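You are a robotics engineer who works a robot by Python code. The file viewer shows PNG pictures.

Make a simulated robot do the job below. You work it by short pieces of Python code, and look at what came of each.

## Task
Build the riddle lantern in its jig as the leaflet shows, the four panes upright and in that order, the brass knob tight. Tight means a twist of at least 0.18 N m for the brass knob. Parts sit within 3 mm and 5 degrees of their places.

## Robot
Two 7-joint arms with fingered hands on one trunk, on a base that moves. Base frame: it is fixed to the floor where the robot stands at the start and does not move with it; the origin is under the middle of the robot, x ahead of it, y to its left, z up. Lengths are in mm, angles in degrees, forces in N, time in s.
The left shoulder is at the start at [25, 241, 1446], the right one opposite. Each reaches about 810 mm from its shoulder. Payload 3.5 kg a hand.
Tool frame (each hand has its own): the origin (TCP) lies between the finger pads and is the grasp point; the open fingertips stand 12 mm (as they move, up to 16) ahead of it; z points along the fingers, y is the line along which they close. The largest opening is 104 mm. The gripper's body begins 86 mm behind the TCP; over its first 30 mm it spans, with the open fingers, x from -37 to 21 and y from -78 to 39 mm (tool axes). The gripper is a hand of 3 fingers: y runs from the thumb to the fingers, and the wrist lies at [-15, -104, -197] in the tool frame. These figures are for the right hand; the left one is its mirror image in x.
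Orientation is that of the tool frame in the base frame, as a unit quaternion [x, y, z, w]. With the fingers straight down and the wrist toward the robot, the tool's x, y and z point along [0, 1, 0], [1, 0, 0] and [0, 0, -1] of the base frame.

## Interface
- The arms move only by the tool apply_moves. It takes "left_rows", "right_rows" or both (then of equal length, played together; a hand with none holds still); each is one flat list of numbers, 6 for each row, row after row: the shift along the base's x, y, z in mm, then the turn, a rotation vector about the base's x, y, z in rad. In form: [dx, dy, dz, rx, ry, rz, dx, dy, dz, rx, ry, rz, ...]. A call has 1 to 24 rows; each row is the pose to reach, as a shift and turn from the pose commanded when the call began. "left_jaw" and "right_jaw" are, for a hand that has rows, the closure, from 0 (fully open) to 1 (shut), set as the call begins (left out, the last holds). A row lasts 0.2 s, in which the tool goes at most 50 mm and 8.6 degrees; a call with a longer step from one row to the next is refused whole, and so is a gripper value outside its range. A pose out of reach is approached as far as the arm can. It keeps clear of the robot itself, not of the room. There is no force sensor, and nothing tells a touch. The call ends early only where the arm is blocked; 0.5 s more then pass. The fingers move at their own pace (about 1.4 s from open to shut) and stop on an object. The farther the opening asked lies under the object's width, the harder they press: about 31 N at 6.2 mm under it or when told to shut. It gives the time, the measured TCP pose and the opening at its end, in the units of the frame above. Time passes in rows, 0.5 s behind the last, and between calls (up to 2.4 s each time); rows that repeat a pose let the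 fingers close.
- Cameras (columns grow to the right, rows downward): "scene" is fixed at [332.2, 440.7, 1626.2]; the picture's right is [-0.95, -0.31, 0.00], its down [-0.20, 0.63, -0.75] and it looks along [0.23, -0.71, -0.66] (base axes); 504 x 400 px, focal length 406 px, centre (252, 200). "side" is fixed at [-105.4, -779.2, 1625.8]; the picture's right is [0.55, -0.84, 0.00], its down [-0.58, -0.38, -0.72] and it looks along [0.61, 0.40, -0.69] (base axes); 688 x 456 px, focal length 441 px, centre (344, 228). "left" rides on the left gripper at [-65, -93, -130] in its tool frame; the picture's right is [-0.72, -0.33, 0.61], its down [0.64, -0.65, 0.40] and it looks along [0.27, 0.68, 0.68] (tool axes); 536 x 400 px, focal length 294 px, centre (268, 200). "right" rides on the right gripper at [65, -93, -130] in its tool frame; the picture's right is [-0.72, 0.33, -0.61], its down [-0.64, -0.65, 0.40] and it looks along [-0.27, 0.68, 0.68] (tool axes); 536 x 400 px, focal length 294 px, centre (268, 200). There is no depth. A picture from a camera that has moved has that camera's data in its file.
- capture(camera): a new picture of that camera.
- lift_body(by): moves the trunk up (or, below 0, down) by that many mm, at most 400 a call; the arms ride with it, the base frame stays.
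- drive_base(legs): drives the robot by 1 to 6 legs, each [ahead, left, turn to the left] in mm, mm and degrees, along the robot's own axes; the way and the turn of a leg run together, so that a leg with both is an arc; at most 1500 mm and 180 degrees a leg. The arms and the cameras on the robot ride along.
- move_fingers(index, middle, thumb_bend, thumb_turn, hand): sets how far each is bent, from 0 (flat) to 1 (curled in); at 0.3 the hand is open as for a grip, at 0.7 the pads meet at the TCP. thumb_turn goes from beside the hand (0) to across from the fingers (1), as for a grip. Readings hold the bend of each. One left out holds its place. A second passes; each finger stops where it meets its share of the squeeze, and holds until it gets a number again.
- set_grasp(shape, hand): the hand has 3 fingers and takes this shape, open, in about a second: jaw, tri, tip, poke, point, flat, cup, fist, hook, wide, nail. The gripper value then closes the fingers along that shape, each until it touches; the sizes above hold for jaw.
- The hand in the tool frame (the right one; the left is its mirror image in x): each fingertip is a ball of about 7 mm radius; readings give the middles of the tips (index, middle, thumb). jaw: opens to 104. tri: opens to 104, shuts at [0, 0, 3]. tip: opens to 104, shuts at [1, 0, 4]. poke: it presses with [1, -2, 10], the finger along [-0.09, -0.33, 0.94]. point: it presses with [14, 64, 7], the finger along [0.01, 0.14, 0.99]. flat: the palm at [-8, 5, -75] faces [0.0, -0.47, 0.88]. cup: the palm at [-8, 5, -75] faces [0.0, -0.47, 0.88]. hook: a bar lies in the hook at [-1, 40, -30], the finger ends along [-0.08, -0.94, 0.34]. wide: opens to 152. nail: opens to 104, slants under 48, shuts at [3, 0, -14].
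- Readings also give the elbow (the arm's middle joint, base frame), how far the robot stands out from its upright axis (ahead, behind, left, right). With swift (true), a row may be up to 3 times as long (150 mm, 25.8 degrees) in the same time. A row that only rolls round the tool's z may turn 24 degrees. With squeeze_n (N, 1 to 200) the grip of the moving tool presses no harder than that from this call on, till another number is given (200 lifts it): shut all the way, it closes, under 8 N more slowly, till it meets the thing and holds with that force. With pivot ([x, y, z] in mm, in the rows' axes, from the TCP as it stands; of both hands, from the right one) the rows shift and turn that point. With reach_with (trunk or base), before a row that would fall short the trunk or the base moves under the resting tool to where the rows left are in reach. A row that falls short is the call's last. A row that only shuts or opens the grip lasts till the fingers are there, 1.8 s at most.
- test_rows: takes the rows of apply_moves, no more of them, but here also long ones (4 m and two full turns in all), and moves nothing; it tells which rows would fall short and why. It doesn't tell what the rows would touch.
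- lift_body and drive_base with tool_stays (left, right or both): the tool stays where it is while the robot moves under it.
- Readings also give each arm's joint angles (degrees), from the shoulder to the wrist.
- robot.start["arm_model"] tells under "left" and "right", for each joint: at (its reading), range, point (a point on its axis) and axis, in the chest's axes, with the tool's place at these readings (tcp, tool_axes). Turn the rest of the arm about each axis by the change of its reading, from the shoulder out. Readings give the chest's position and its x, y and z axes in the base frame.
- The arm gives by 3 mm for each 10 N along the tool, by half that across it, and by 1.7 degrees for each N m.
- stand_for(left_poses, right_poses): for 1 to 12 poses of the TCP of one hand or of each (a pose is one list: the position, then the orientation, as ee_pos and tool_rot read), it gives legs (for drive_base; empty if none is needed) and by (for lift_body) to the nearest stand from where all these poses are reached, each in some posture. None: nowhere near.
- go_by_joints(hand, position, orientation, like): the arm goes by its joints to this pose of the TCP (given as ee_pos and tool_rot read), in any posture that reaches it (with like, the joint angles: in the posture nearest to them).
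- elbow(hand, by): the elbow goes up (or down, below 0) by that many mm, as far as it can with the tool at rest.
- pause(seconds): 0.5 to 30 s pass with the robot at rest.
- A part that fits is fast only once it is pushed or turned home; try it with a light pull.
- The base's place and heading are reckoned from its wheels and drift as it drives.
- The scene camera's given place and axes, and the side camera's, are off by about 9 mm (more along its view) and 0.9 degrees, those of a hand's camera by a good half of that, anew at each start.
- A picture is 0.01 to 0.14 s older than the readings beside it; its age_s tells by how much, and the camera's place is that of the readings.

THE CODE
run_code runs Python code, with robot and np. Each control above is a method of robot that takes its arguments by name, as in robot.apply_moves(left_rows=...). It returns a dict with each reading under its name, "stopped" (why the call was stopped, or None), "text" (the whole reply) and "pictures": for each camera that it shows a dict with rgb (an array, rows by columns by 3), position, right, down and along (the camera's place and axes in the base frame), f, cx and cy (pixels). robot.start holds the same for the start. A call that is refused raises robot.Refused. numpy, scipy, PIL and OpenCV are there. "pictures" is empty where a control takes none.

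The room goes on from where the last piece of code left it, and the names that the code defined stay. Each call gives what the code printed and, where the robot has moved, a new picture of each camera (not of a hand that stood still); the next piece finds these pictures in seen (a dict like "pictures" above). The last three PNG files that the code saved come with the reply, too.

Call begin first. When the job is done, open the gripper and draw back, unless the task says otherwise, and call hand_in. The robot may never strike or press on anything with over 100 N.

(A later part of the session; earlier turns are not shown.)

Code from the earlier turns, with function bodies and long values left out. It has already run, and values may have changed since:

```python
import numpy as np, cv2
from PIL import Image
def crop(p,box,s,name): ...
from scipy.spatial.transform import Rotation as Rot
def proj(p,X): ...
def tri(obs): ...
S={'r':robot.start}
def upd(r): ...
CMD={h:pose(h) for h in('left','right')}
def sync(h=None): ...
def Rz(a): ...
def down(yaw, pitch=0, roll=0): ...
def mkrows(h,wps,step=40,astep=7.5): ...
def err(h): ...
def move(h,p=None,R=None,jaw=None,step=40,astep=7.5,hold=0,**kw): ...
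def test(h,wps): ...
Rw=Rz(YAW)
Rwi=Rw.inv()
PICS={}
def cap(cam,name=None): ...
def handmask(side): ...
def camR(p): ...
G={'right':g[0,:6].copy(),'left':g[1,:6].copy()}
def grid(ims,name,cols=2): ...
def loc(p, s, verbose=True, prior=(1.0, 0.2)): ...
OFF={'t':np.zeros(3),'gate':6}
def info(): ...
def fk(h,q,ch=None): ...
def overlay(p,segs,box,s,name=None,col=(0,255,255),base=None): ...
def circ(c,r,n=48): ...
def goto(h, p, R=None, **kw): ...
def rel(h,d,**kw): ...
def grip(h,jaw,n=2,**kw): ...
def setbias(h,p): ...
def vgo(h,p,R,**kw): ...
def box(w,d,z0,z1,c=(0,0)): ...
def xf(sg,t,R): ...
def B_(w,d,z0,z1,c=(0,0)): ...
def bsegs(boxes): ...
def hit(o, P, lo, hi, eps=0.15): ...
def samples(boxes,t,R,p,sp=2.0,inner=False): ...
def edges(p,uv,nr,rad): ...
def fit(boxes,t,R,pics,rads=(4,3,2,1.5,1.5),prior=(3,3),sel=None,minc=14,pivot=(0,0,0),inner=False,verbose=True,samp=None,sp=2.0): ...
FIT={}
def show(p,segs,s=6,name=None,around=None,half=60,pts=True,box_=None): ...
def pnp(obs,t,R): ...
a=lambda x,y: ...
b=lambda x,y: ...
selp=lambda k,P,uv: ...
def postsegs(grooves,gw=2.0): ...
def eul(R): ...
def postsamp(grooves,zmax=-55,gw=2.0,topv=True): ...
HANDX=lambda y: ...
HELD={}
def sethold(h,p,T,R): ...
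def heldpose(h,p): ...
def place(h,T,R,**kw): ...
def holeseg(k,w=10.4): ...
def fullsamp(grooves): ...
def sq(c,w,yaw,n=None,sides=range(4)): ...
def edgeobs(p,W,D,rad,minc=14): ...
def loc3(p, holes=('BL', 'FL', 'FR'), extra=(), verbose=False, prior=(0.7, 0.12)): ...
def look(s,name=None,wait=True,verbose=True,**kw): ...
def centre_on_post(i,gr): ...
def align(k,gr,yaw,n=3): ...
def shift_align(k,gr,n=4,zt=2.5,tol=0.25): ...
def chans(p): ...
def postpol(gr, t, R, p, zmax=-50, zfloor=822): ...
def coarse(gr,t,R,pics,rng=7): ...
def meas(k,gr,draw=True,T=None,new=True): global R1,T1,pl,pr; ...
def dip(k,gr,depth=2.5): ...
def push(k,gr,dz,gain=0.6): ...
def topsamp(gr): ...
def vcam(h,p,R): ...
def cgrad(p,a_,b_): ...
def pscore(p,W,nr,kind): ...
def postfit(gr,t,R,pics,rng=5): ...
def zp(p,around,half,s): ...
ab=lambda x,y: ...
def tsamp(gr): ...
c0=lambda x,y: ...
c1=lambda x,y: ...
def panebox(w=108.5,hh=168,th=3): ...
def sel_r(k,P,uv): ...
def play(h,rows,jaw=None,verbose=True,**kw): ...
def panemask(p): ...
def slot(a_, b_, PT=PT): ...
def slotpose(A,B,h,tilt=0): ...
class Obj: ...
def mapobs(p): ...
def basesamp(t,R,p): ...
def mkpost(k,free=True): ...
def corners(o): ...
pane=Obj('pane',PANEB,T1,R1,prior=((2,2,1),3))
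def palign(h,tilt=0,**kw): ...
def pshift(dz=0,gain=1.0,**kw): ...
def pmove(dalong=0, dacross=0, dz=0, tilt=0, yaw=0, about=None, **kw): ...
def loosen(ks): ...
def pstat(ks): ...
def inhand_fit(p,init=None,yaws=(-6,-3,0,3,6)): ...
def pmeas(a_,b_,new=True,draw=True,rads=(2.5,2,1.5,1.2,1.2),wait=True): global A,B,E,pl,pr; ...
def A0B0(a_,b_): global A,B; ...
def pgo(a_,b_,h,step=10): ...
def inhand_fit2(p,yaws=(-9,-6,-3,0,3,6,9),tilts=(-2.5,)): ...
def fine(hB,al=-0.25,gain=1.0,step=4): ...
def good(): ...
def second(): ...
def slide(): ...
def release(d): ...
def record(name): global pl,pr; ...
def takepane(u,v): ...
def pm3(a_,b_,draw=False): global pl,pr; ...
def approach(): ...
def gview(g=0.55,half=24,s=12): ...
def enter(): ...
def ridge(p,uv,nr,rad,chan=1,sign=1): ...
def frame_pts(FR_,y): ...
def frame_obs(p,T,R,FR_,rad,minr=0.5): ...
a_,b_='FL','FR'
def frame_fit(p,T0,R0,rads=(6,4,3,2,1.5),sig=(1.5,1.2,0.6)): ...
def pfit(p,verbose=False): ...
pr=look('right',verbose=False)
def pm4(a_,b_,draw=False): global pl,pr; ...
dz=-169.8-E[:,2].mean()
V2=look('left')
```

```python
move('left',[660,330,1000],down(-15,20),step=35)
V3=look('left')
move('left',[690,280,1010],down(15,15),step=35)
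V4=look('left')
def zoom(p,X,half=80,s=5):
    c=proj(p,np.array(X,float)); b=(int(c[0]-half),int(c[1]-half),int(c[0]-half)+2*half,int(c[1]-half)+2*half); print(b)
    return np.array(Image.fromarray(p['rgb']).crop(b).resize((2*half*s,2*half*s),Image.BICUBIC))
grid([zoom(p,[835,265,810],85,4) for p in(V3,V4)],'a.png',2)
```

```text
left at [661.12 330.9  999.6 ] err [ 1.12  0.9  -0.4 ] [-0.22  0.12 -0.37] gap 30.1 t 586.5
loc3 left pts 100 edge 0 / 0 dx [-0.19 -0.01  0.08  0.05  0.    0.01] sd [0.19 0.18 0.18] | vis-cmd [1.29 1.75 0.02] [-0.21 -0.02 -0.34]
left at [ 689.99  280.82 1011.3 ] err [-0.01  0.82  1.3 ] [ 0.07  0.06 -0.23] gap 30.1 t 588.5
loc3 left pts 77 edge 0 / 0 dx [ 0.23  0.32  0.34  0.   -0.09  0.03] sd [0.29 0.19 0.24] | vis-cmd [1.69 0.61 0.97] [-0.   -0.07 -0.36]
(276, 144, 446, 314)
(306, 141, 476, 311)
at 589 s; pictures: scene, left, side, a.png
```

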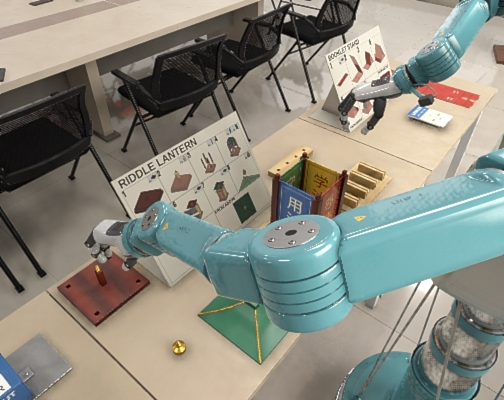

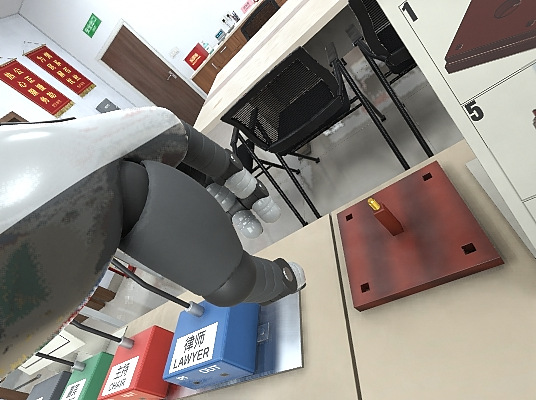

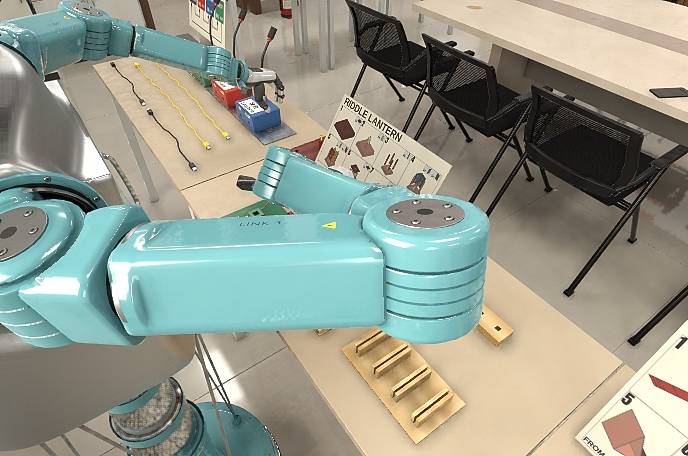

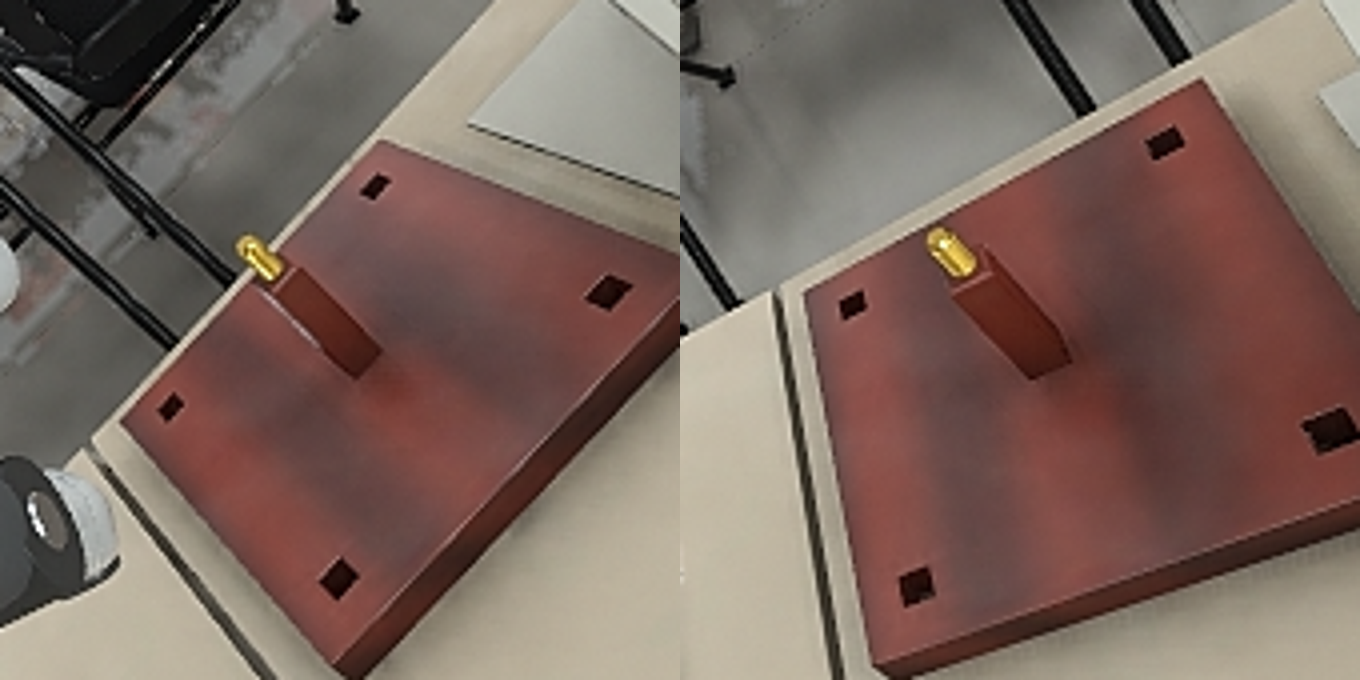

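```python
f3=lambda x,y:(V3,276+x/4,144+y/4); f4=lambda x,y:(V4,306+(x-680)/4,141+y/4); f2=lambda x,y:(V2,180+x/3,100+y/3)
Hs=[]
for n,o in dict(hBR=[f3(375,186),f4(1164,143),f2(517,375)],hFR=[f3(608,292),f4(1331,429),f2(600,510)],hFL=[f3(339,579),f4(916,586),f2(414,640)],hBL=[f3(171,407),f4(852,304),f2(370,489)],
   cBR=[f3(383,140),f4(1201,79),f2(531,339)],cBL=[f3(121,422),f4(804,292)],cFL=[f3(335,664),f4(874,664),f2(395,690)],stud=[f3(245,243),f4(939,238),f2(395,434)],
   stL=[f3(272,290),f4(952,294)],stR=[f3(298,267),f4(992,279)],sbL=[f3(357,379),f4(1032,379)],sbR=[f3(382,350),f4(1069,363)]).items():
    X,r=tri(o); print(n,X,np.abs(r).max()); 
    if n[0]=='h': Hs.append(X)
Hs=np.array(Hs); print(Hs.mean(0),[np.linalg.norm(Hs[i]-Hs[i-1]) for i in range(4)],np.degrees(np.arctan2(*(Hs[0]-Hs[1]+Hs[3]-Hs[2])[[1,0]])))
```

```text
hBR [898.97 203.05 794.43] 0.2
hFR [779.12 204.84 794.39] 0.2
hFL [780.85 324.85 794.57] 0.2
hBL [901.42 322.96 794.29] 0.3
cBR [916.91 183.38 794.45] 0.5
cBL [921.16 342.15 793.3 ] 0.2
cFL [761.28 343.62 794.93] 0.7
stud [840.55 263.65 861.53] 0.3
stL [831.25 269.62 847.87] 0.2
stR [831.55 258.05 845.82] 0.4
sbL [833.83 270.6  794.17] 0.1
sbR [831.26 257.71 796.92] 0.0
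[840.09 263.93 794.42] [np.float64(119.94229589118835), np.float64(119.87186648877632), np.float64(120.01769114489039), np.float64(120.58255189894308)] -0.8781112529808792
at 589 s; pictures: none, as the robot has not moved
```

```python
def plate_boxes(w=158,th=14,s=13,hs=52,hstud=68):
    return [B_(w,w,-th,0),B_(s,s,0,hs)]
for p in(V2,V3,V4): p['mask']=handmask('left')
for w in(156,157,158,159,160):
    T,R=fit(plate_boxes(w)[:1],[840.1,263.9,794.4],Rz(-0.88),[V2,V3,V4],rads=(2,1.5,1.2),prior=((1,1,0.3),(0.1,0.1,1)),verbose=True); print(w,T,eul(R))
T,R=fit(plate_boxes(158)[:1],[840.1,263.9,794.4],Rz(-0.88),[V2,V3,V4],rads=(2,1.5,1.2),prior=((1,1,0.3),(0.1,0.1,1)),verbose=False)
sg=xf(bsegs(plate_boxes()+[B_(8,8,52,68)]),T,R)
grid([show(p,sg,10,around=T+[0,0,35],half=32,pts=False) for p in(V3,V4)],'a.png',2)
for R_ in(down(-0.9),down(-0.9,10),down(-90.9,0,0),down(-90.9,0,-30),down(-90.9,0,30)):
    q=(Rwi.inv()*R_).as_quat(); P=Rwi.inv().apply([840,264,832.]); P2=Rwi.inv().apply([552,-202,1050.])
    print(R_.apply([0,0,1]),robot.stand_for(left_poses=[list(map(float,np.r_[P,q]))])['text'][:300].replace('\n',' | '))
```

```text
fit n [262, 283, 304] inl 0.71 med 0.21 dx [-2.21 -1.58  0.96  0.12 -0.77  0.07] sd [0.12 0.05 0.14 0.07 0.06 0.05]
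156 [837.89 262.32 795.36] [ 0.14 -0.76 -0.81]
fit n [271, 323, 313] inl 0.75 med 0.13 dx [-1.64 -1.09  0.73  0.12 -0.63  0.08] sd [0.12 0.05 0.14 0.07 0.05 0.05]
157 [838.46 262.81 795.13] [ 0.13 -0.63 -0.8 ]
fit n [277, 327, 317] inl 0.76 med 0.09 dx [-1.22 -0.57  0.56  0.14 -0.38  0.09] sd [0.11 0.05 0.13 0.06 0.04 0.05]
158 [838.88 263.33 794.96] [ 0.14 -0.37 -0.79]
fit n [277, 327, 317] inl 0.95 med 0.07 dx [-0.9  -0.    0.46  0.12 -0.06  0.05] sd [0.09 0.04 0.1  0.06 0.04 0.04]
159 [839.2  263.9  794.86] [ 0.12 -0.05 -0.83]
fit n [279, 331, 321] inl 0.95 med 0.06 dx [ 0.08  0.18 -0.44  0.03  0.12  0.01] sd [0.09 0.04 0.1  0.06 0.04 0.04]
160 [840.18 264.08 793.96] [ 0.03  0.12 -0.87]
[ 0.  0. -1.] legs: [[150.0, 75.0, 0.0]] | by: -200.0
[ 0.17 -0.   -0.98] legs: [[75.0, 75.0, 0.0]] | by: -300.0
[ 0.  0. -1.] legs: [[150.0, 300.0, 0.0], [0.0, 0.0, -30.0]] | by: -200.0
[-0.5   0.01 -0.87] legs: [[975.0, 0.0, 0.0]] | by: -100.0
[ 0.5  -0.01 -0.87] legs: [[150.0, 150.0, 0.0], [0.0, 0.0, -15.0]] | by: -200.0
at 589 s; pictures: scene, side, a.png
```

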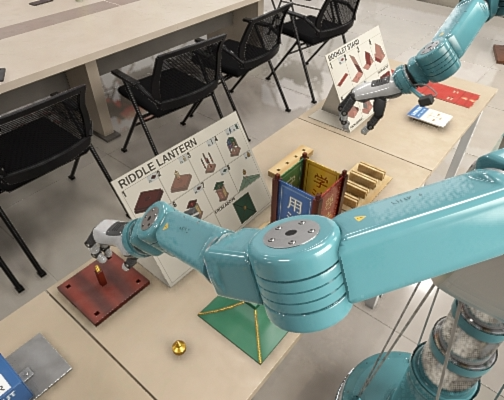

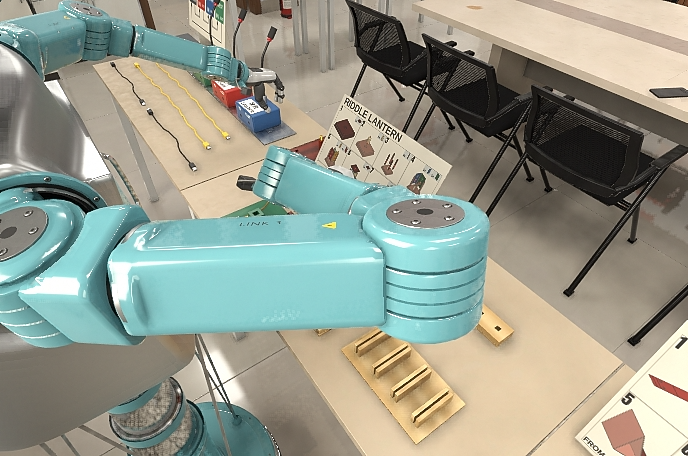

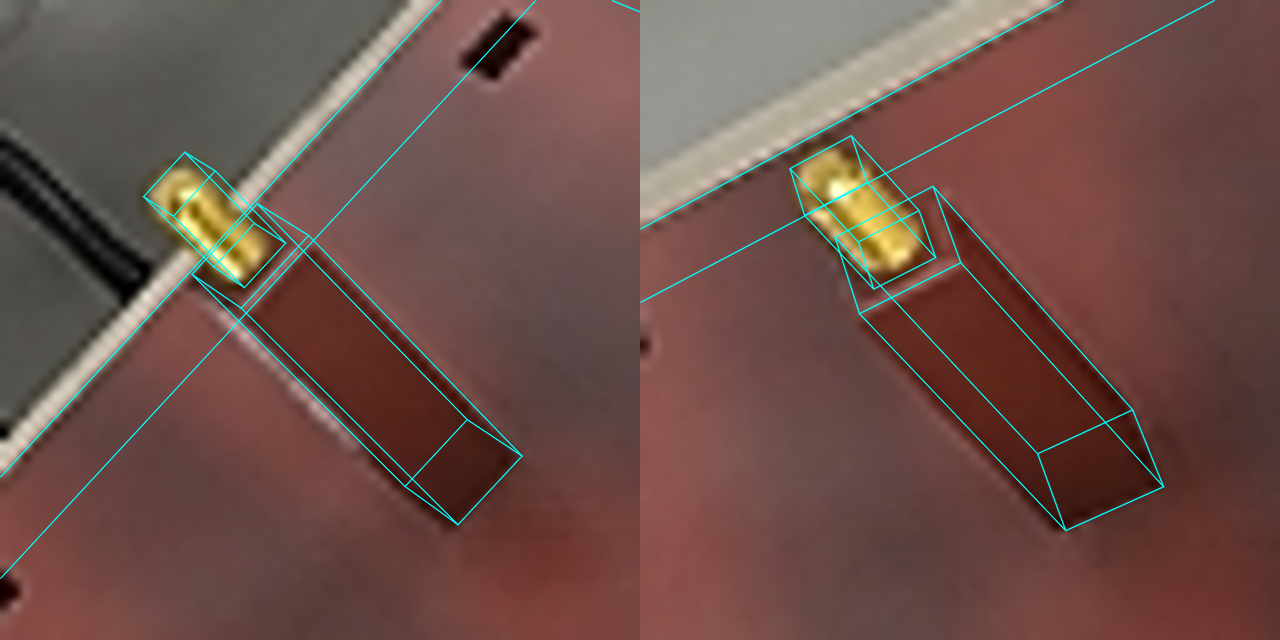

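```python
def PB(p,R): return list(map(float,np.r_[Rwi.inv().apply(np.array(p,float)),(Rwi.inv()*R).as_quat()]))
for L in ([PB([840,264,832],down(-0.9))],
          [PB([850,264,825],down(-0.9)),PB([840,264,900],down(-0.9))],
          [PB([845,264,830],down(-0.9)),PB([552,-202,1040],down(-0.9)),PB([552,-202,1100],down(-0.9))],
          [PB([845,264,830],down(-0.9)),PB([552,-202,1040],down(-90.9)),PB([552,-202,1100],down(-90.9))]):
    print(robot.stand_for(left_poses=L)['text'][:300].replace('\n',' | '))
print(OFF)
```

```text
legs: [[150.0, 75.0, 0.0]] | by: -200.0
legs: [[150.0, 150.0, 0.0]] | by: -200.0
legs: [[150.0, 75.0, 0.0]] | by: -200.0
legs: [[75.0, 75.0, 0.0], [0.0, 0.0, -15.0]] | by: -300.0
{'t': array([0., 0., 0.]), 'gate': 6}
at 589 s; pictures: scene, side
```

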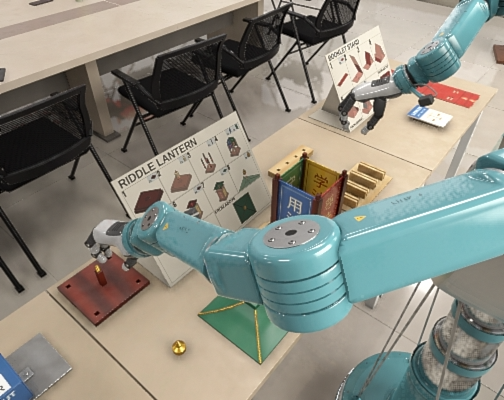

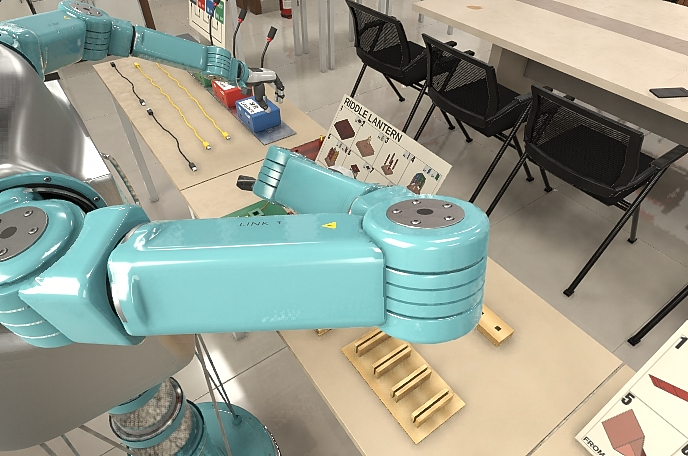

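```python
sc=cap('scene'); sd=cap('side')
crop(sc,(300,150,504,400),4,'a.png'); crop(sd,(60,120,360,456),3,'b.png')
print(list(PICS.keys()))
```

```text
['L0', 'R0', 'scene0', 'side0', 'Lf1', 'Lf2', 'Lf3', 'Rc_0', 'Rc_1', 'Rc_2', 'Rc_3', 'Rc_4', 'Rc_5', 'Rc_6', 'Rc_7', 'Rc_8', 'Rc_9', 'Rc_10', 'Lc_0', 'Lc_1', 'Lc_2', 'Lc_3', 'Lc_4', 'Lc_5', 'Lc_6', 'Lc_7', 'Lc_8', 'Lc_9', 'Lc_10', 'Rk1', 'Rk2', 'Rk3', 'Lk3', 'Rp1a', 'Rp1b', 'Rp1c', 'Rp1d', 'Rp1e', 'Lp1e', 'Rp1f', 'Lp1f', 'Rp1g', 'Lp1g', 'Rq1', 'Lq1', 'Rp3a', 'Rp3b', 'Rp3c', 'Rp3d', 'Rm1', 'Rm2', 'Lm1', 'Rs1', 'Rs2', 'Rs3', 'Ls1', 'Ls2', 'Ls3', 'Rr1']
at 589 s; pictures: a.png, b.png
```

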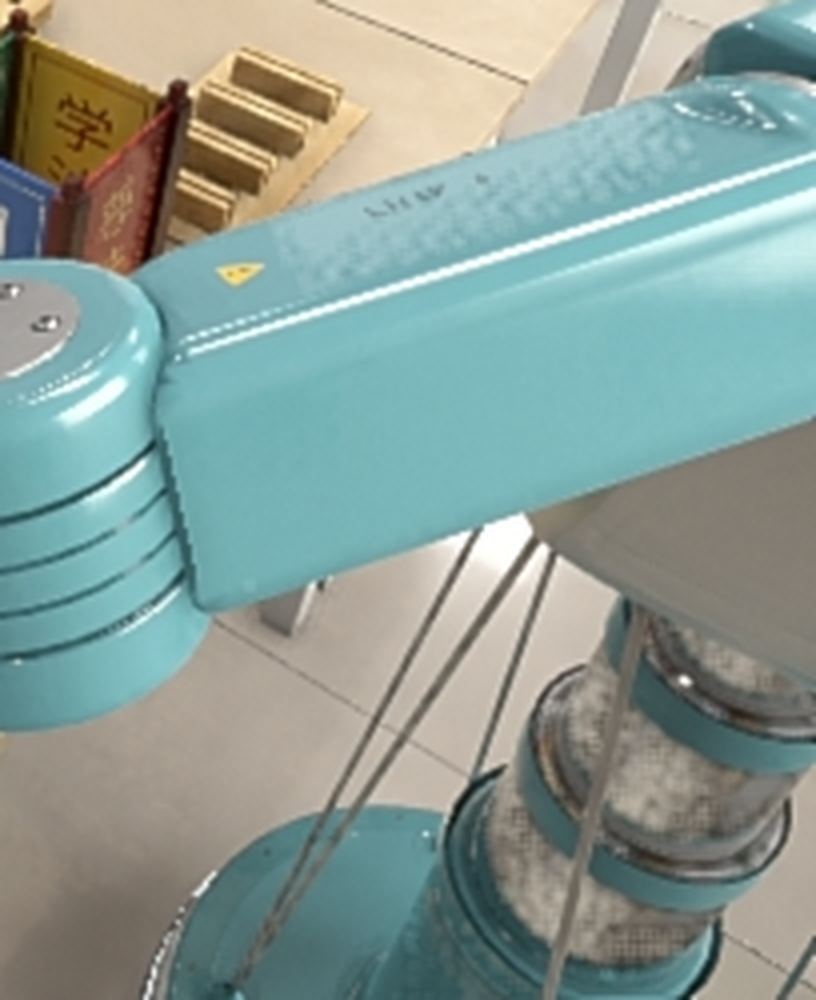

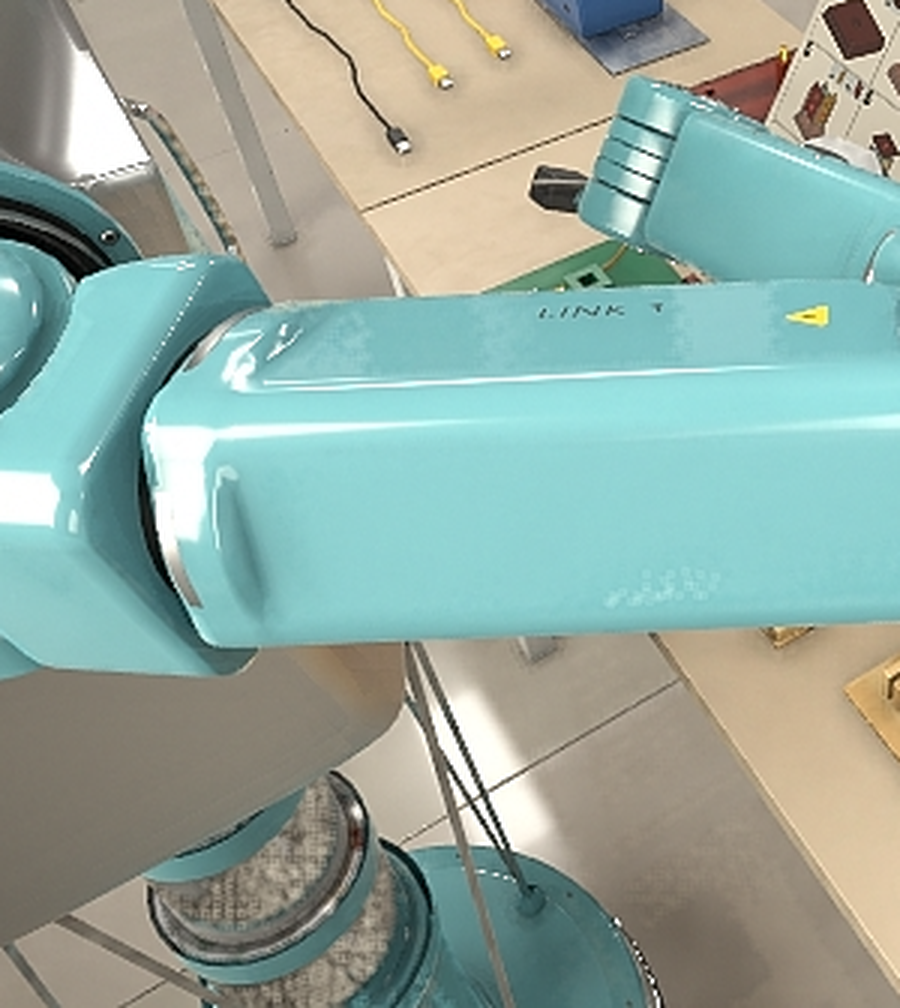

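```python
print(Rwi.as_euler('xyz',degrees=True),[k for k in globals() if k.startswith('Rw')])
```

```text
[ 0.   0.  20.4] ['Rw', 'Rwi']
at 589 s; pictures: none, as the robot has not moved
```

```python
TW=np.zeros(3)
def W_(x): return Rwi.apply(np.array(x,float))+TW
def pose(h):
    r=S['r']; return W_(r[h+'_ee_pos']),Rwi*Rot.from_quat(r[h+'_tool_rot'])
def toW(p):
    q=dict(p); q['position']=W_(p['position'])
    for k in('right','down','along'): q[k]=Rwi.apply(np.array(p[k],float))
    return q
def chest():
    r=S['r']; M=np.array(r['chest axes']).T; U,_,V=np.linalg.svd(M)
    return W_(r['chest position']),Rwi*Rot.from_matrix(U@V)
def PB(p,R): return list(map(float,np.r_[Rwi.inv().apply(np.array(p,float)-TW),(Rwi.inv()*R).as_quat()]))
play('left',mkrows('left',[([620,230,1080],down(5,15)),([590,30,1110],down(0,15))],step=40))
play('right',mkrows('right',[([480,-500,1110],down(15,10)),([450,-720,1100],down(20,10))],step=40))
r=upd(robot.drive_base(legs=[[50,240,0]])); sync(); info(); print(r['robot x, y, heading'],r['stands out'])
```

```text
left at [ 590.44   30.95 1110.6 ] err [0.44 0.95 0.6 ] [-0.28  0.08 -0.11] gap 30.1 t 591.4
right at [ 451.29 -721.76 1094.  ] err [ 1.29 -1.76 -6.  ] [-0.06  0.26 -0.  ] gap 27.4 t 594.2
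left tcp [ 640.71  272.74 1109.6 ] elbow [ 348.05  524.94 1320.6 ] q [84.8, 58.8, -96.4, 122.6, 27.8, -64.9, 81.1]
right tcp [ 501.92 -479.2  1093.9 ] elbow [ 105.3 -494.3 1317.6] q [108.9, 107.6, -116.0, 102.1, 110.8, -40.3, -39.1]
chest [ 147.25   41.85 1347.9 ] bow 2.4071307900294796 [[0.9361, -0.3493, -0.042], [0.3496, 0.9369, -0.0007], [0.0396, -0.014, 0.9991]] [-443.0, 311.0]
[138.9, -7.5, -20.9] [559.0, 240.0, 548.0, 636.0]
at 596 s; pictures: scene, right, left, side
```

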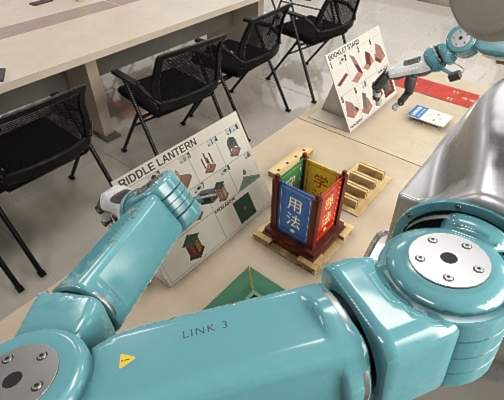

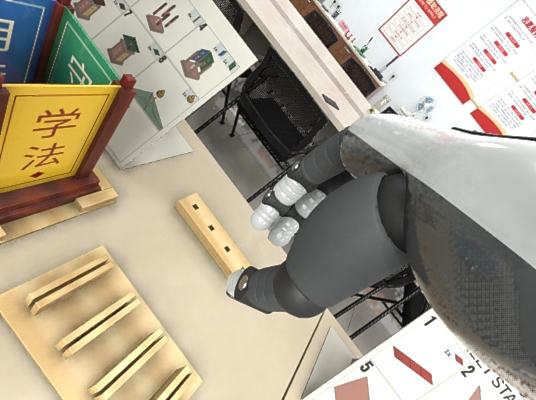

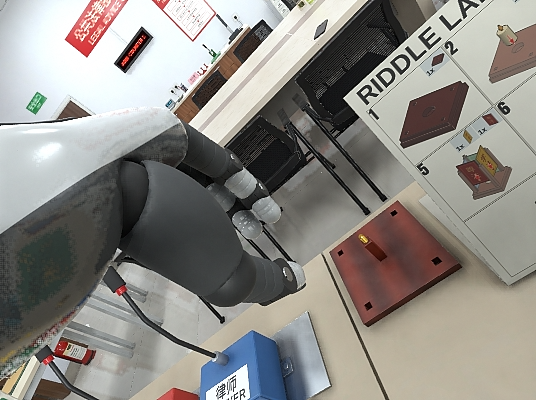

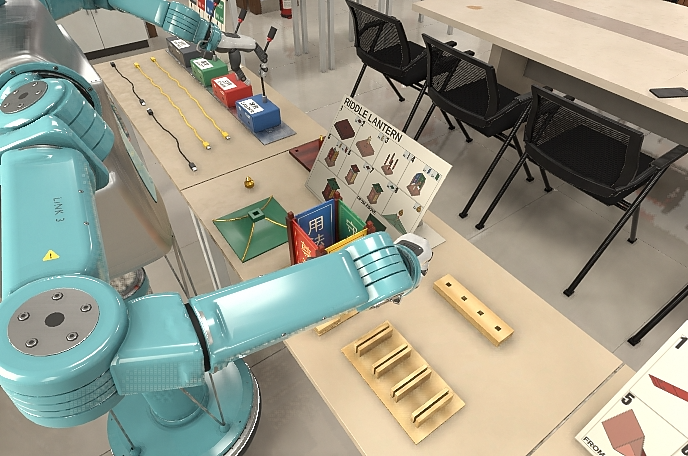

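```python
def rereg(sides=('left','right'),apply=True):
    global Rw,Rwi,TW
    A_=[];b=[]; OFF['gate']=14
    for s in sides:
        p=cap(s); R0=camR(p); raw=(R0@Rot.from_rotvec(np.radians(G[s][3:])).as_matrix(),p['position']+R0@G[s][:3])
        loc(p,s,prior=(6,1.0))
        d=p['position']-raw[1]; w=Rot.from_matrix(camR(p)@raw[0].T).as_rotvec(); c=raw[1]
        A_+=[[1,0,-c[1]],[0,1,c[0]],[0,0,500]]; b+=[d[0],d[1],w[2]*500]
    OFF['gate']=6
    x=np.linalg.lstsq(np.array(A_,float),np.array(b),rcond=None)[0]; print('shift',x[:2],'yaw',np.degrees(x[2]),'res',np.array(A_)@x-b)
    if apply:
        dR=Rz(np.degrees(x[2])); Rwi=dR*Rwi; Rw=Rwi.inv(); TW=dR.apply(TW)+[x[0],x[1],0]
        for h in CMD: CMD[h]=(dR.apply(CMD[h][0])+[x[0],x[1],0],dR*CMD[h][1])
upd(robot.pause(seconds=1)); rereg()
pl=look('left'); pr=look('right',wait=False)
test('left',[([760,264,950],down(-0.9)),([840,264,900],down(-0.9)),([840,264,830],down(-0.9))])
print(robot.stand_for(left_poses=[PB([845,264,828],down(-0.9))])['text'])
```

```text
loc left n 169 near 89 dx [ 1.69 -2.13 -0.01 -0.06 -0.14 -0.18] sd [0.18 0.17 0.17] | vis-cmd [ 1.41 -2.15  0.36] [ 0.05 -0.05 -0.3 ]
loc right n 125 near 70 dx [-0.9  -1.4  -0.09 -0.04  0.07 -0.21] sd [0.34 0.35 0.34] | vis-cmd [-1.53 -1.81  0.55] [-0.09 -0.16 -0.14]
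shift [ 0.84 -0.2 ] yaw -0.20273219241137974 res [-0.1   0.12 -0.2   0.1  -0.12  0.03]
loc3 left pts 168 edge 0 / 0 dx [ 0.15 -0.19 -0.13 -0.05 -0.14  0.02] sd [0.17 0.16 0.17] | vis-cmd [-0.43  0.23  0.37] [ 0.06 -0.05 -0.09]
loc3 right pts 117 edge 10 / 30 dx [ 0.05  0.15 -0.17 -0.04  0.07 -0.01] sd [0.2  0.26 0.22] | vis-cmd [-0.62  0.17  0.47] [-0.09 -0.16  0.06]
left hand would fall short: row 2, 3 (row 2: the arm is stretched; short by 40.0 mm and 0.0 degrees; the last pose is in reach with the trunk moved by -200.0 mm; with reach_with the robot looks for a place from which the rows are in reach)
left fingertips at the last pose, as now bent (base frame): [[898.0, -56.0, 826.0], [904.0, -40.0, 827.0], [857.0, -34.0, 827.0]]
legs: [[75.0, 0.0, 0.0]]
by: -200.0
at 598 s; pictures: scene, side
```

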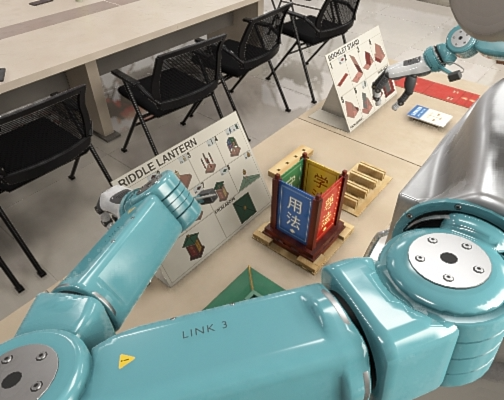

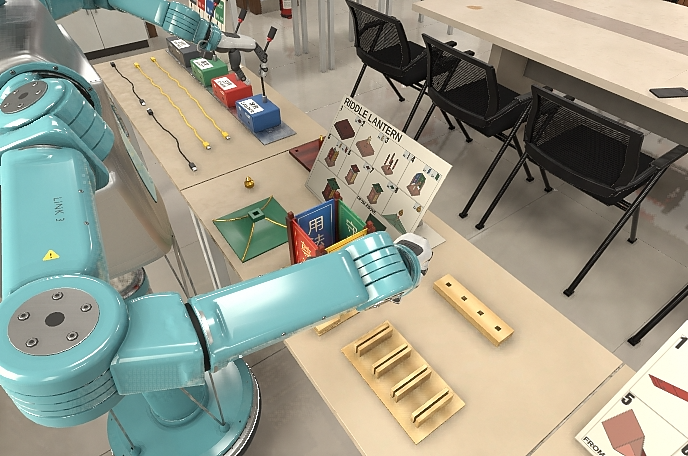

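```python
move('left',[700,264,1010],down(-0.9),step=35)
r=upd(robot.lift_body(by=-220,tool_stays='both')); info(); print(err('left'),err('right'),r['stands out'])
r=upd(robot.set_grasp(shape='tip',hand='left')); print(r['left_fingertips'])
test('left',[([780,264,950],down(-0.9)),([845,264,900],down(-0.9)),([850,264,825],down(-0.9))])
```

```text
left at [ 697.59  264.21 1011.5 ] err [-2.41  0.21  1.5 ] [-0.03  0.16 -0.09] gap 30.1 t 599.1
left tcp [ 698.71  264.94 1012.  ] elbow [ 427.17  501.95 1164.6 ] q [110.7, 52.6, -86.1, 110.3, 68.1, -78.7, 58.6]
right tcp [ 500.84 -481.47 1093.9 ] elbow [ 151.73 -497.61 1110.6 ] q [119.7, 108.6, -73.6, 104.0, 111.0, -80.8, -20.9]
chest [ 203.59   41.22 1131.4 ] bow 11.262249285662694 [[0.9188, -0.3429, -0.1953], [0.3496, 0.9369, 0.0], [0.1829, -0.0683, 0.9808]] [-223.0, 531.0]
(array([-1.29,  0.94,  2.  ]), array([ 0.16,  0.03, -0.09])) (array([-0.21, -0.29,  0.  ]), array([-0.05, -0.1 , -0.01])) [624.0, 240.0, 528.0, 630.0]
[[-0.9, 58.1, 2.2], [8.5, -3.0, -43.4], [-0.4, -58.6, 1.7]]
every row is in reach
left fingertips at the last pose, as now bent (base frame): [[942.0, -66.0, 824.0], [887.0, -35.0, 873.0], [831.0, -23.0, 825.0]]
at 604 s; pictures: scene, left, side
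```

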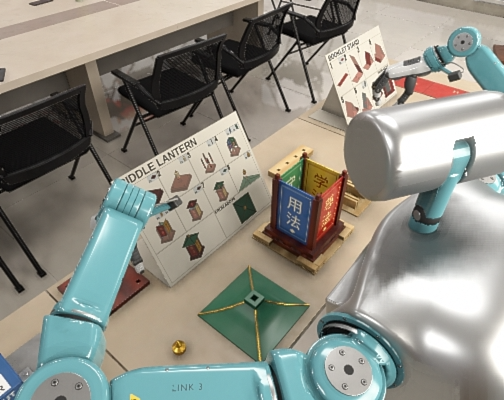

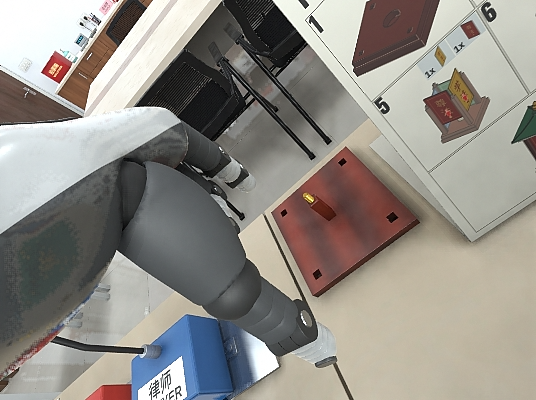

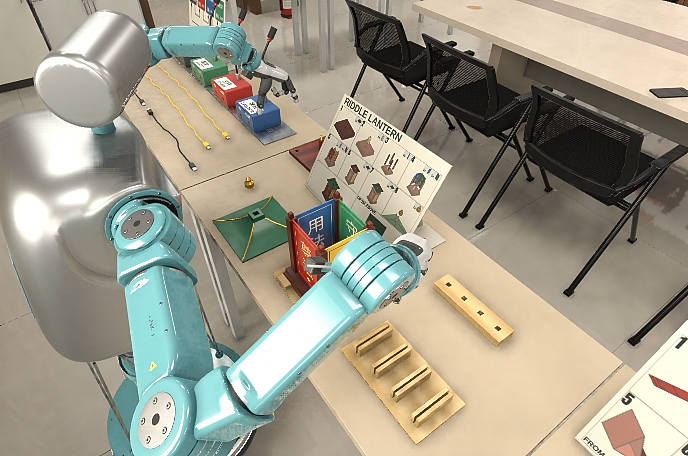

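```python
PLB=[B_(160,160,-14,0),B_(13,13,0,51.5)]
PL0=(np.array([840.1,264.0,794.2]),Rz(-0.87))
play('left',mkrows('left',[([780,264,950],down(-0.87)),([840,264,895],down(-0.87))],step=30),jaw=0.6)
pl=look('left'); setbias('left',pl); pl['mask']=handmask('left')
T,R=fit(PLB[:1],*PL0,[pl],rads=(3,2,1.5,1.2),prior=((1.5,1.5,0.5),(0.1,0.1,0.5))); print(T,eul(R),pl['vt'][0],S['r']['left_fingertips'])
show(pl,xf(bsegs(PLB+[B_(8,8,51.5,68)]),T,R),4,'a.png',box_=(200,120,500,380))
```

```text
left at [838.68 263.59 896.8 ] err [-1.32 -0.41  1.8 ] [ 0.04  0.25 -0.28] gap 39.9 t 606.2
loc3 left pts 63 edge 0 / 0 dx [-0.01 -0.03  0.01 -0.05 -0.04  0.04] sd [0.7  0.7  0.69] | vis-cmd [-1.6   0.75  0.15] [ 0.07 -0.01 -0.18]
fit n [190] inl 0.98 med 0.05 dx [-0.3   0.82 -0.98  0.03  0.02  0.05] sd [0.05 0.05 0.12 0.08 0.08 0.05]
[839.8  264.82 793.22] [ 0.02  0.02 -0.82] [838.4  264.75 895.15] [[-0.2, 26.9, 3.9], [9.1, -4.4, -46.5], [-0.3, -28.9, 3.4]]
at 607 s; pictures: scene, left, side, a.png
```

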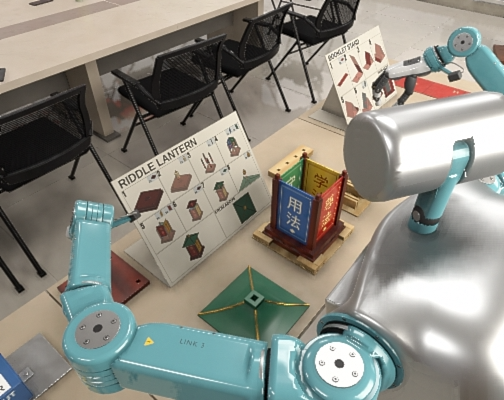

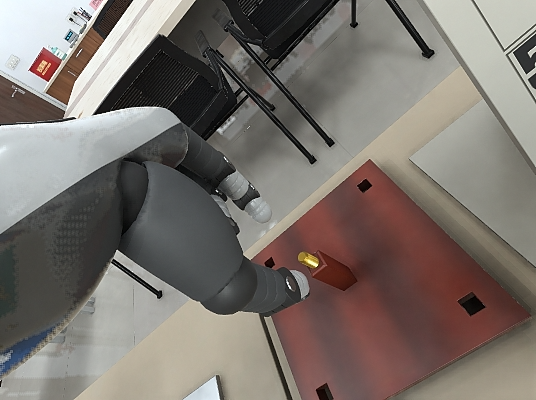

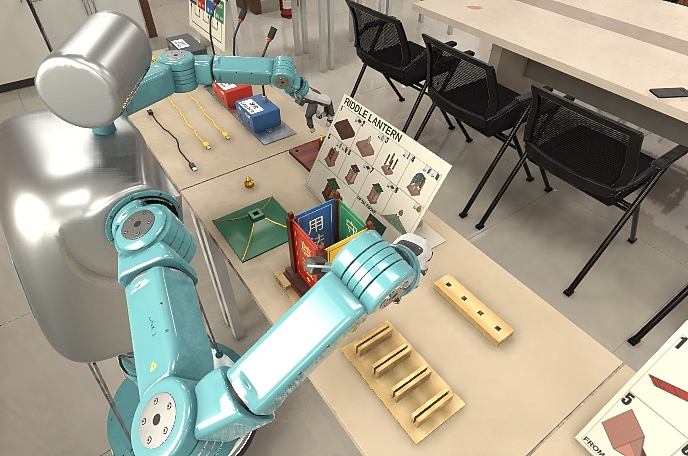

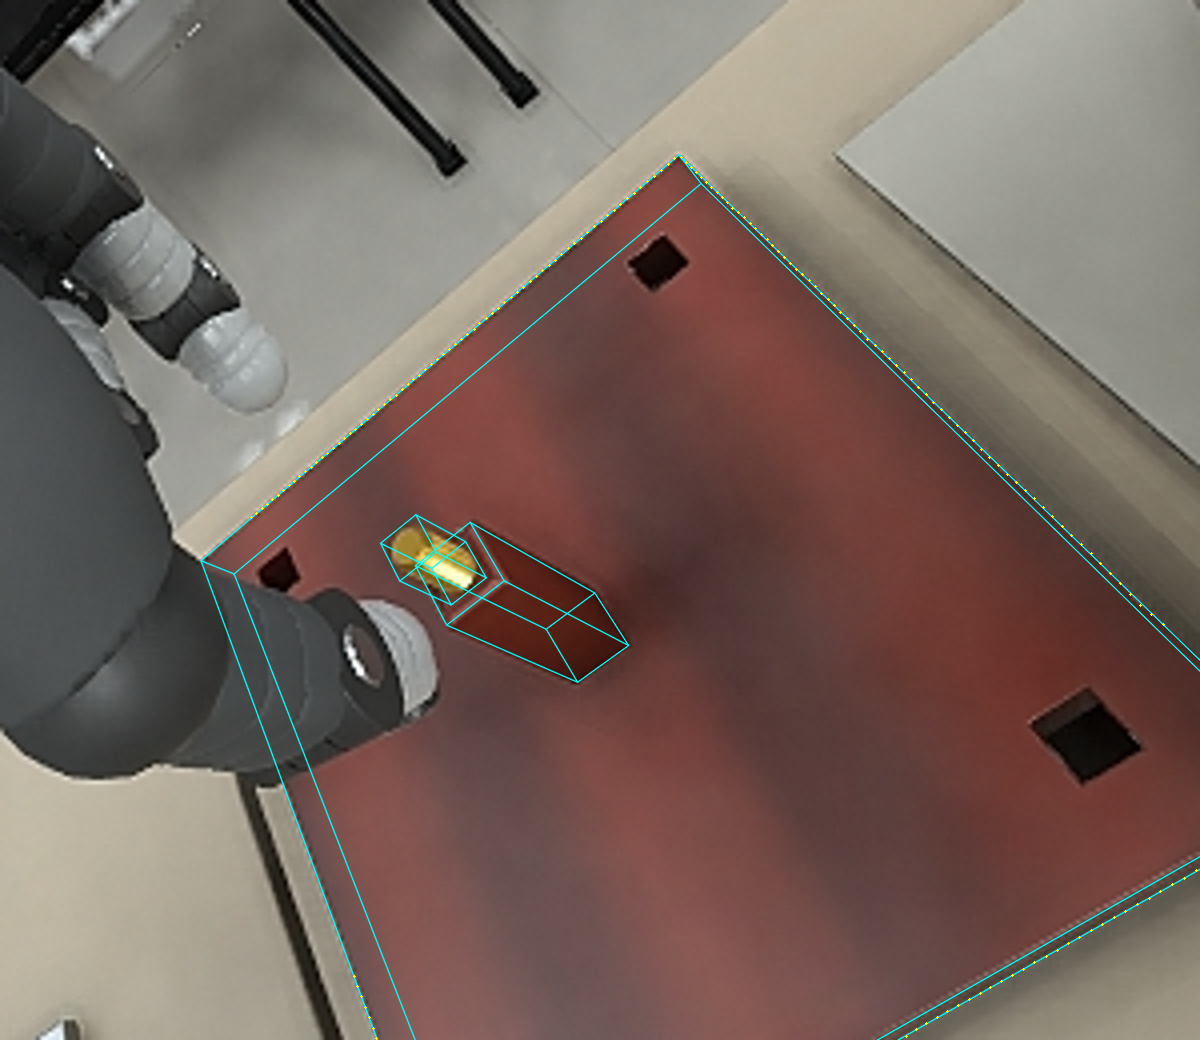

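```python
vgo('left',[840.5,265.0,860],down(-0.85),step=15)
vgo('left',[840.5,265.0,832],down(-0.85),step=8)
pl=look('left'); pl['mask']=handmask('left')
T,R=fit(PLB[:1],*PL0,[pl],rads=(4,3,2,1.5,1.2),prior=((1.5,1.5,1.0),(0.1,0.1,0.5))); t,Q=pl['vt']; d=Q.inv().apply(T-t); print('plate in tool',d)
if np.abs(d[:2]-[-0.3,-0.7]).max()>0.9: rel('left',Q.apply([d[0]+0.3,d[1]+0.7,0]))
grip('left',0.78,n=2); grip('left',1.0,n=6,squeeze_n=30)
rel('left',[0,0,15],step=3)
pl=look('left'); crop(pl,(150,100,536,400),3,'a.png')
```

```text
left at [841.34 264.46 860.  ] err [-0.75  0.21  0.15] [ 0.21  0.18 -0.49] gap 41.6 t 607.7
left at [842.09 265.91 833.1 ] err [-0.01  1.65  1.25] [ 0.21  0.18 -0.49] gap 41.6 t 608.9
loc3 left pts 49 edge 0 / 0 dx [-0.05  0.45  0.56  0.13 -0.05  0.05] sd [0.31 0.57 0.5 ] | vis-cmd [-0.05  0.64  2.12] [ 0.17  0.01 -0.36]
fit n [170] inl 0.99 med 0.05 dx [ 0.48 -0.14  0.52  0.04  0.03  0.04] sd [0.05 0.04 0.09 0.08 0.07 0.05]
plate in tool [-1.12 -1.44 39.24]
left at [842.05 266.32 832.9 ] err [-0.05  2.06  1.05] [ 0.23  0.02 -0.33] gap 22.3 t 611.4
tips [[-0.5, 19.4, 4.4], [9.1, -3.2, -46.7], [0.3, -19.5, 2.8]] [0.6, 0.93, 0.62, 1.0]
left at [841.54 265.38 832.8 ] err [-0.56  1.13  0.95] [ 0.23  0.02 -0.33] gap 4.1 t 613.3
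tips [[-1.9, 9.7, 4.3], [9.2, -3.1, -56.1], [0.5, -11.7, 2.9]] [0.67, 0.99, 0.67, 1.0]
left at [842.31 263.86 848.5 ] err [ 0.21 -0.4   1.65] [ 0.23  0.02 -0.33] gap 4.1 t 614.7
loc3 left pts 59 edge 0 / 0 dx [-0.    0.    0.03  0.09 -0.09  0.01] sd [0.7 0.7 0.7] | vis-cmd [-0.31  0.26  0.32] [ 0.16 -0.02 -0.36]
at 615 s; pictures: scene, left, side, a.png
```

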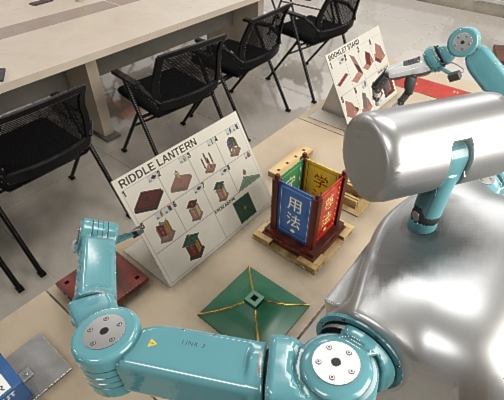

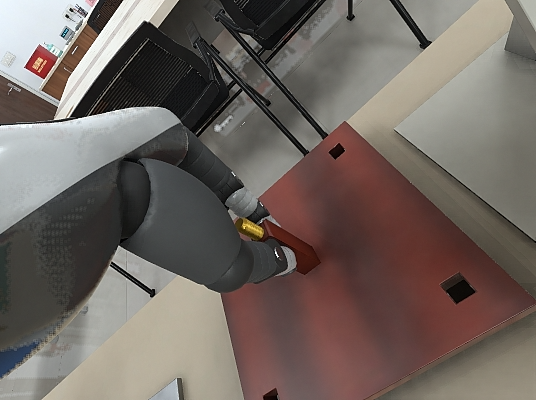

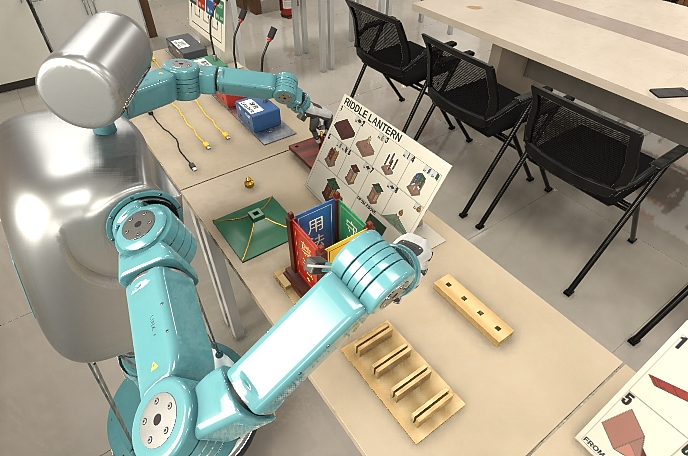

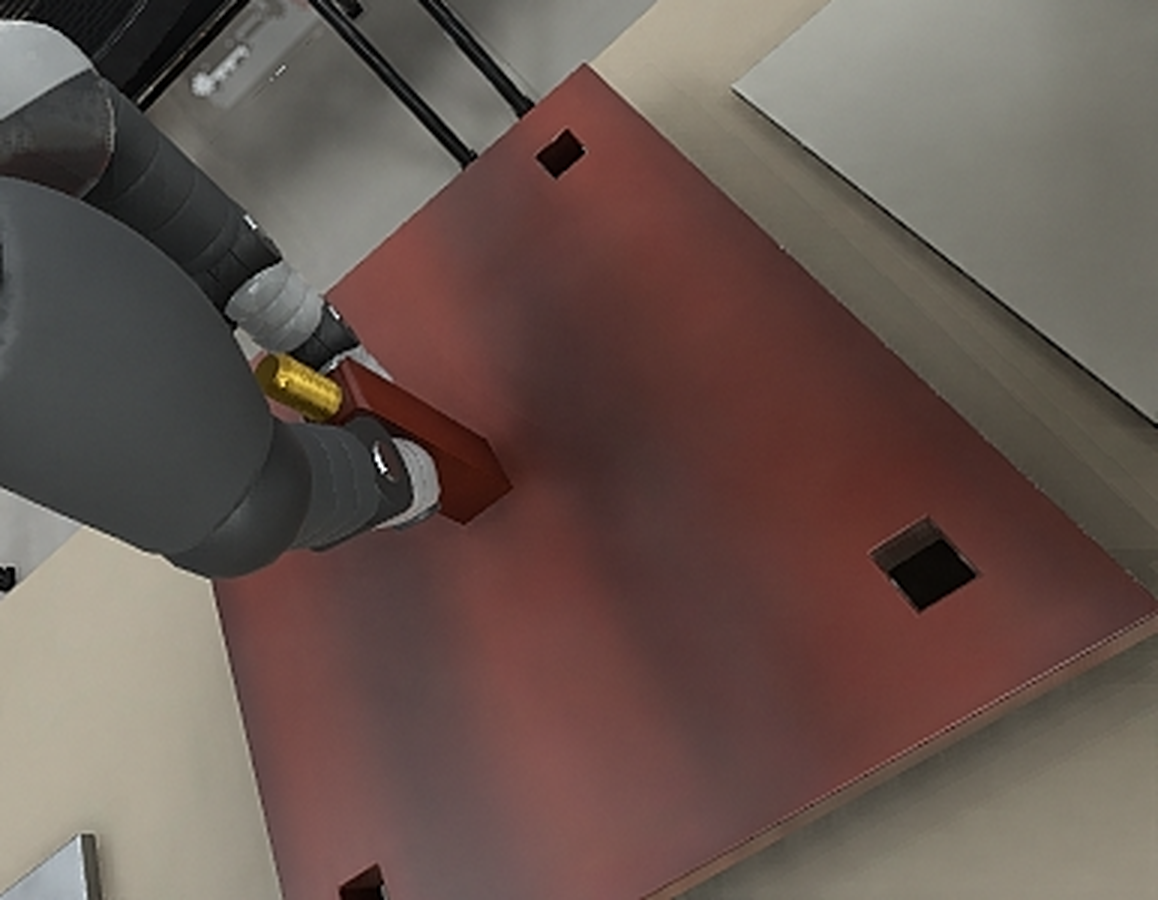

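```python
def plmask(p):
    m=np.full((400,536),255,np.uint8)
    cv2.fillPoly(m,[np.array([(0,115),(70,112),(170,98),(195,120),(262,195),(280,222),(302,250),(300,275),(255,290),(225,298),(125,262),(90,320),(0,390)],np.int32)],0); p['mask']=m
def sqs(c,w,z,n=4):
    P=[];D=[]
    for ax in(0,1):
        for sg in(-1,1):
            for s in np.linspace(-w/2+1.5,w/2-1.5,n):
                q=[c[0],c[1],z]; q[ax]+=s; q[1-ax]+=sg*w/2; P.append(q); D.append(np.eye(3)[ax])
    return np.array(P),np.array(D)
HW=10.6
def plate_samp(t,R,p):
    P,D=samples(PLB[:1],t,R,p,sp=2.5)
    if R.inv().apply(p['position']-t)[2]>25:
        for c in((60,60),(60,-60),(-60,60),(-60,-60)):
            a,b=sqs(c,HW,0); P=np.r_[P,a]; D=np.r_[D,b]
    return P,D
def holesegs(z=0): return np.concatenate([bsegs([B_(HW,HW,z-0.01,z,c)]) for c in((60,60),(60,-60),(-60,60),(-60,-60))])
plate=Obj('plate',PLB,*PL0,prior=((2,2,1),3),samp=plate_samp,minc=10,segs=np.concatenate([bsegs(PLB),holesegs()]))
def plate_fit(p,T0,R0,rads=(9,6,4,3,2,1.5,1.2)):
    plmask(p); best=None
    for rx,ry in((0,0),(3,0),(-3,0),(0,3),(0,-3)):
        T,R=fit(PLB,T0,Rot.from_euler('xy',[rx,ry],degrees=True)*R0,[p],rads=rads,prior=((1.5,1.5,1),4),pivot=(0,0,36),samp=plate_samp,minc=10,verbose=False)
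        q,P,u,nr=FIT['obs'][0]; sc=(np.abs(((proj(p,T+R.apply(P))-u)*nr).sum(1))<0.4).sum()
        if best is None or sc>best[0]: best=(sc,T,R,len(P))
        if sc>0.9*len(P) and sc>150: break
    return best[1],best[2],(best[0],best[3])
t,Q=pl['vt']; plate.t,plate.R,sc=plate_fit(pl,t+Q.apply([-0.5,-1,39]),Rz(-0.85)); print(plate.t,eul(plate.R),sc); sethold('left',pl,plate.t,plate.R); print(HELD['left'][0])
show(pl,plate.world(),3,'a.png',box_=(150,100,536,400),pts=False)
```

```text
[840.8  263.44 808.14] [ 0.38  1.01 -1.61] (np.int64(173), 182)
[-1.14 -0.97 39.03]
at 615 s; pictures: a.png
```

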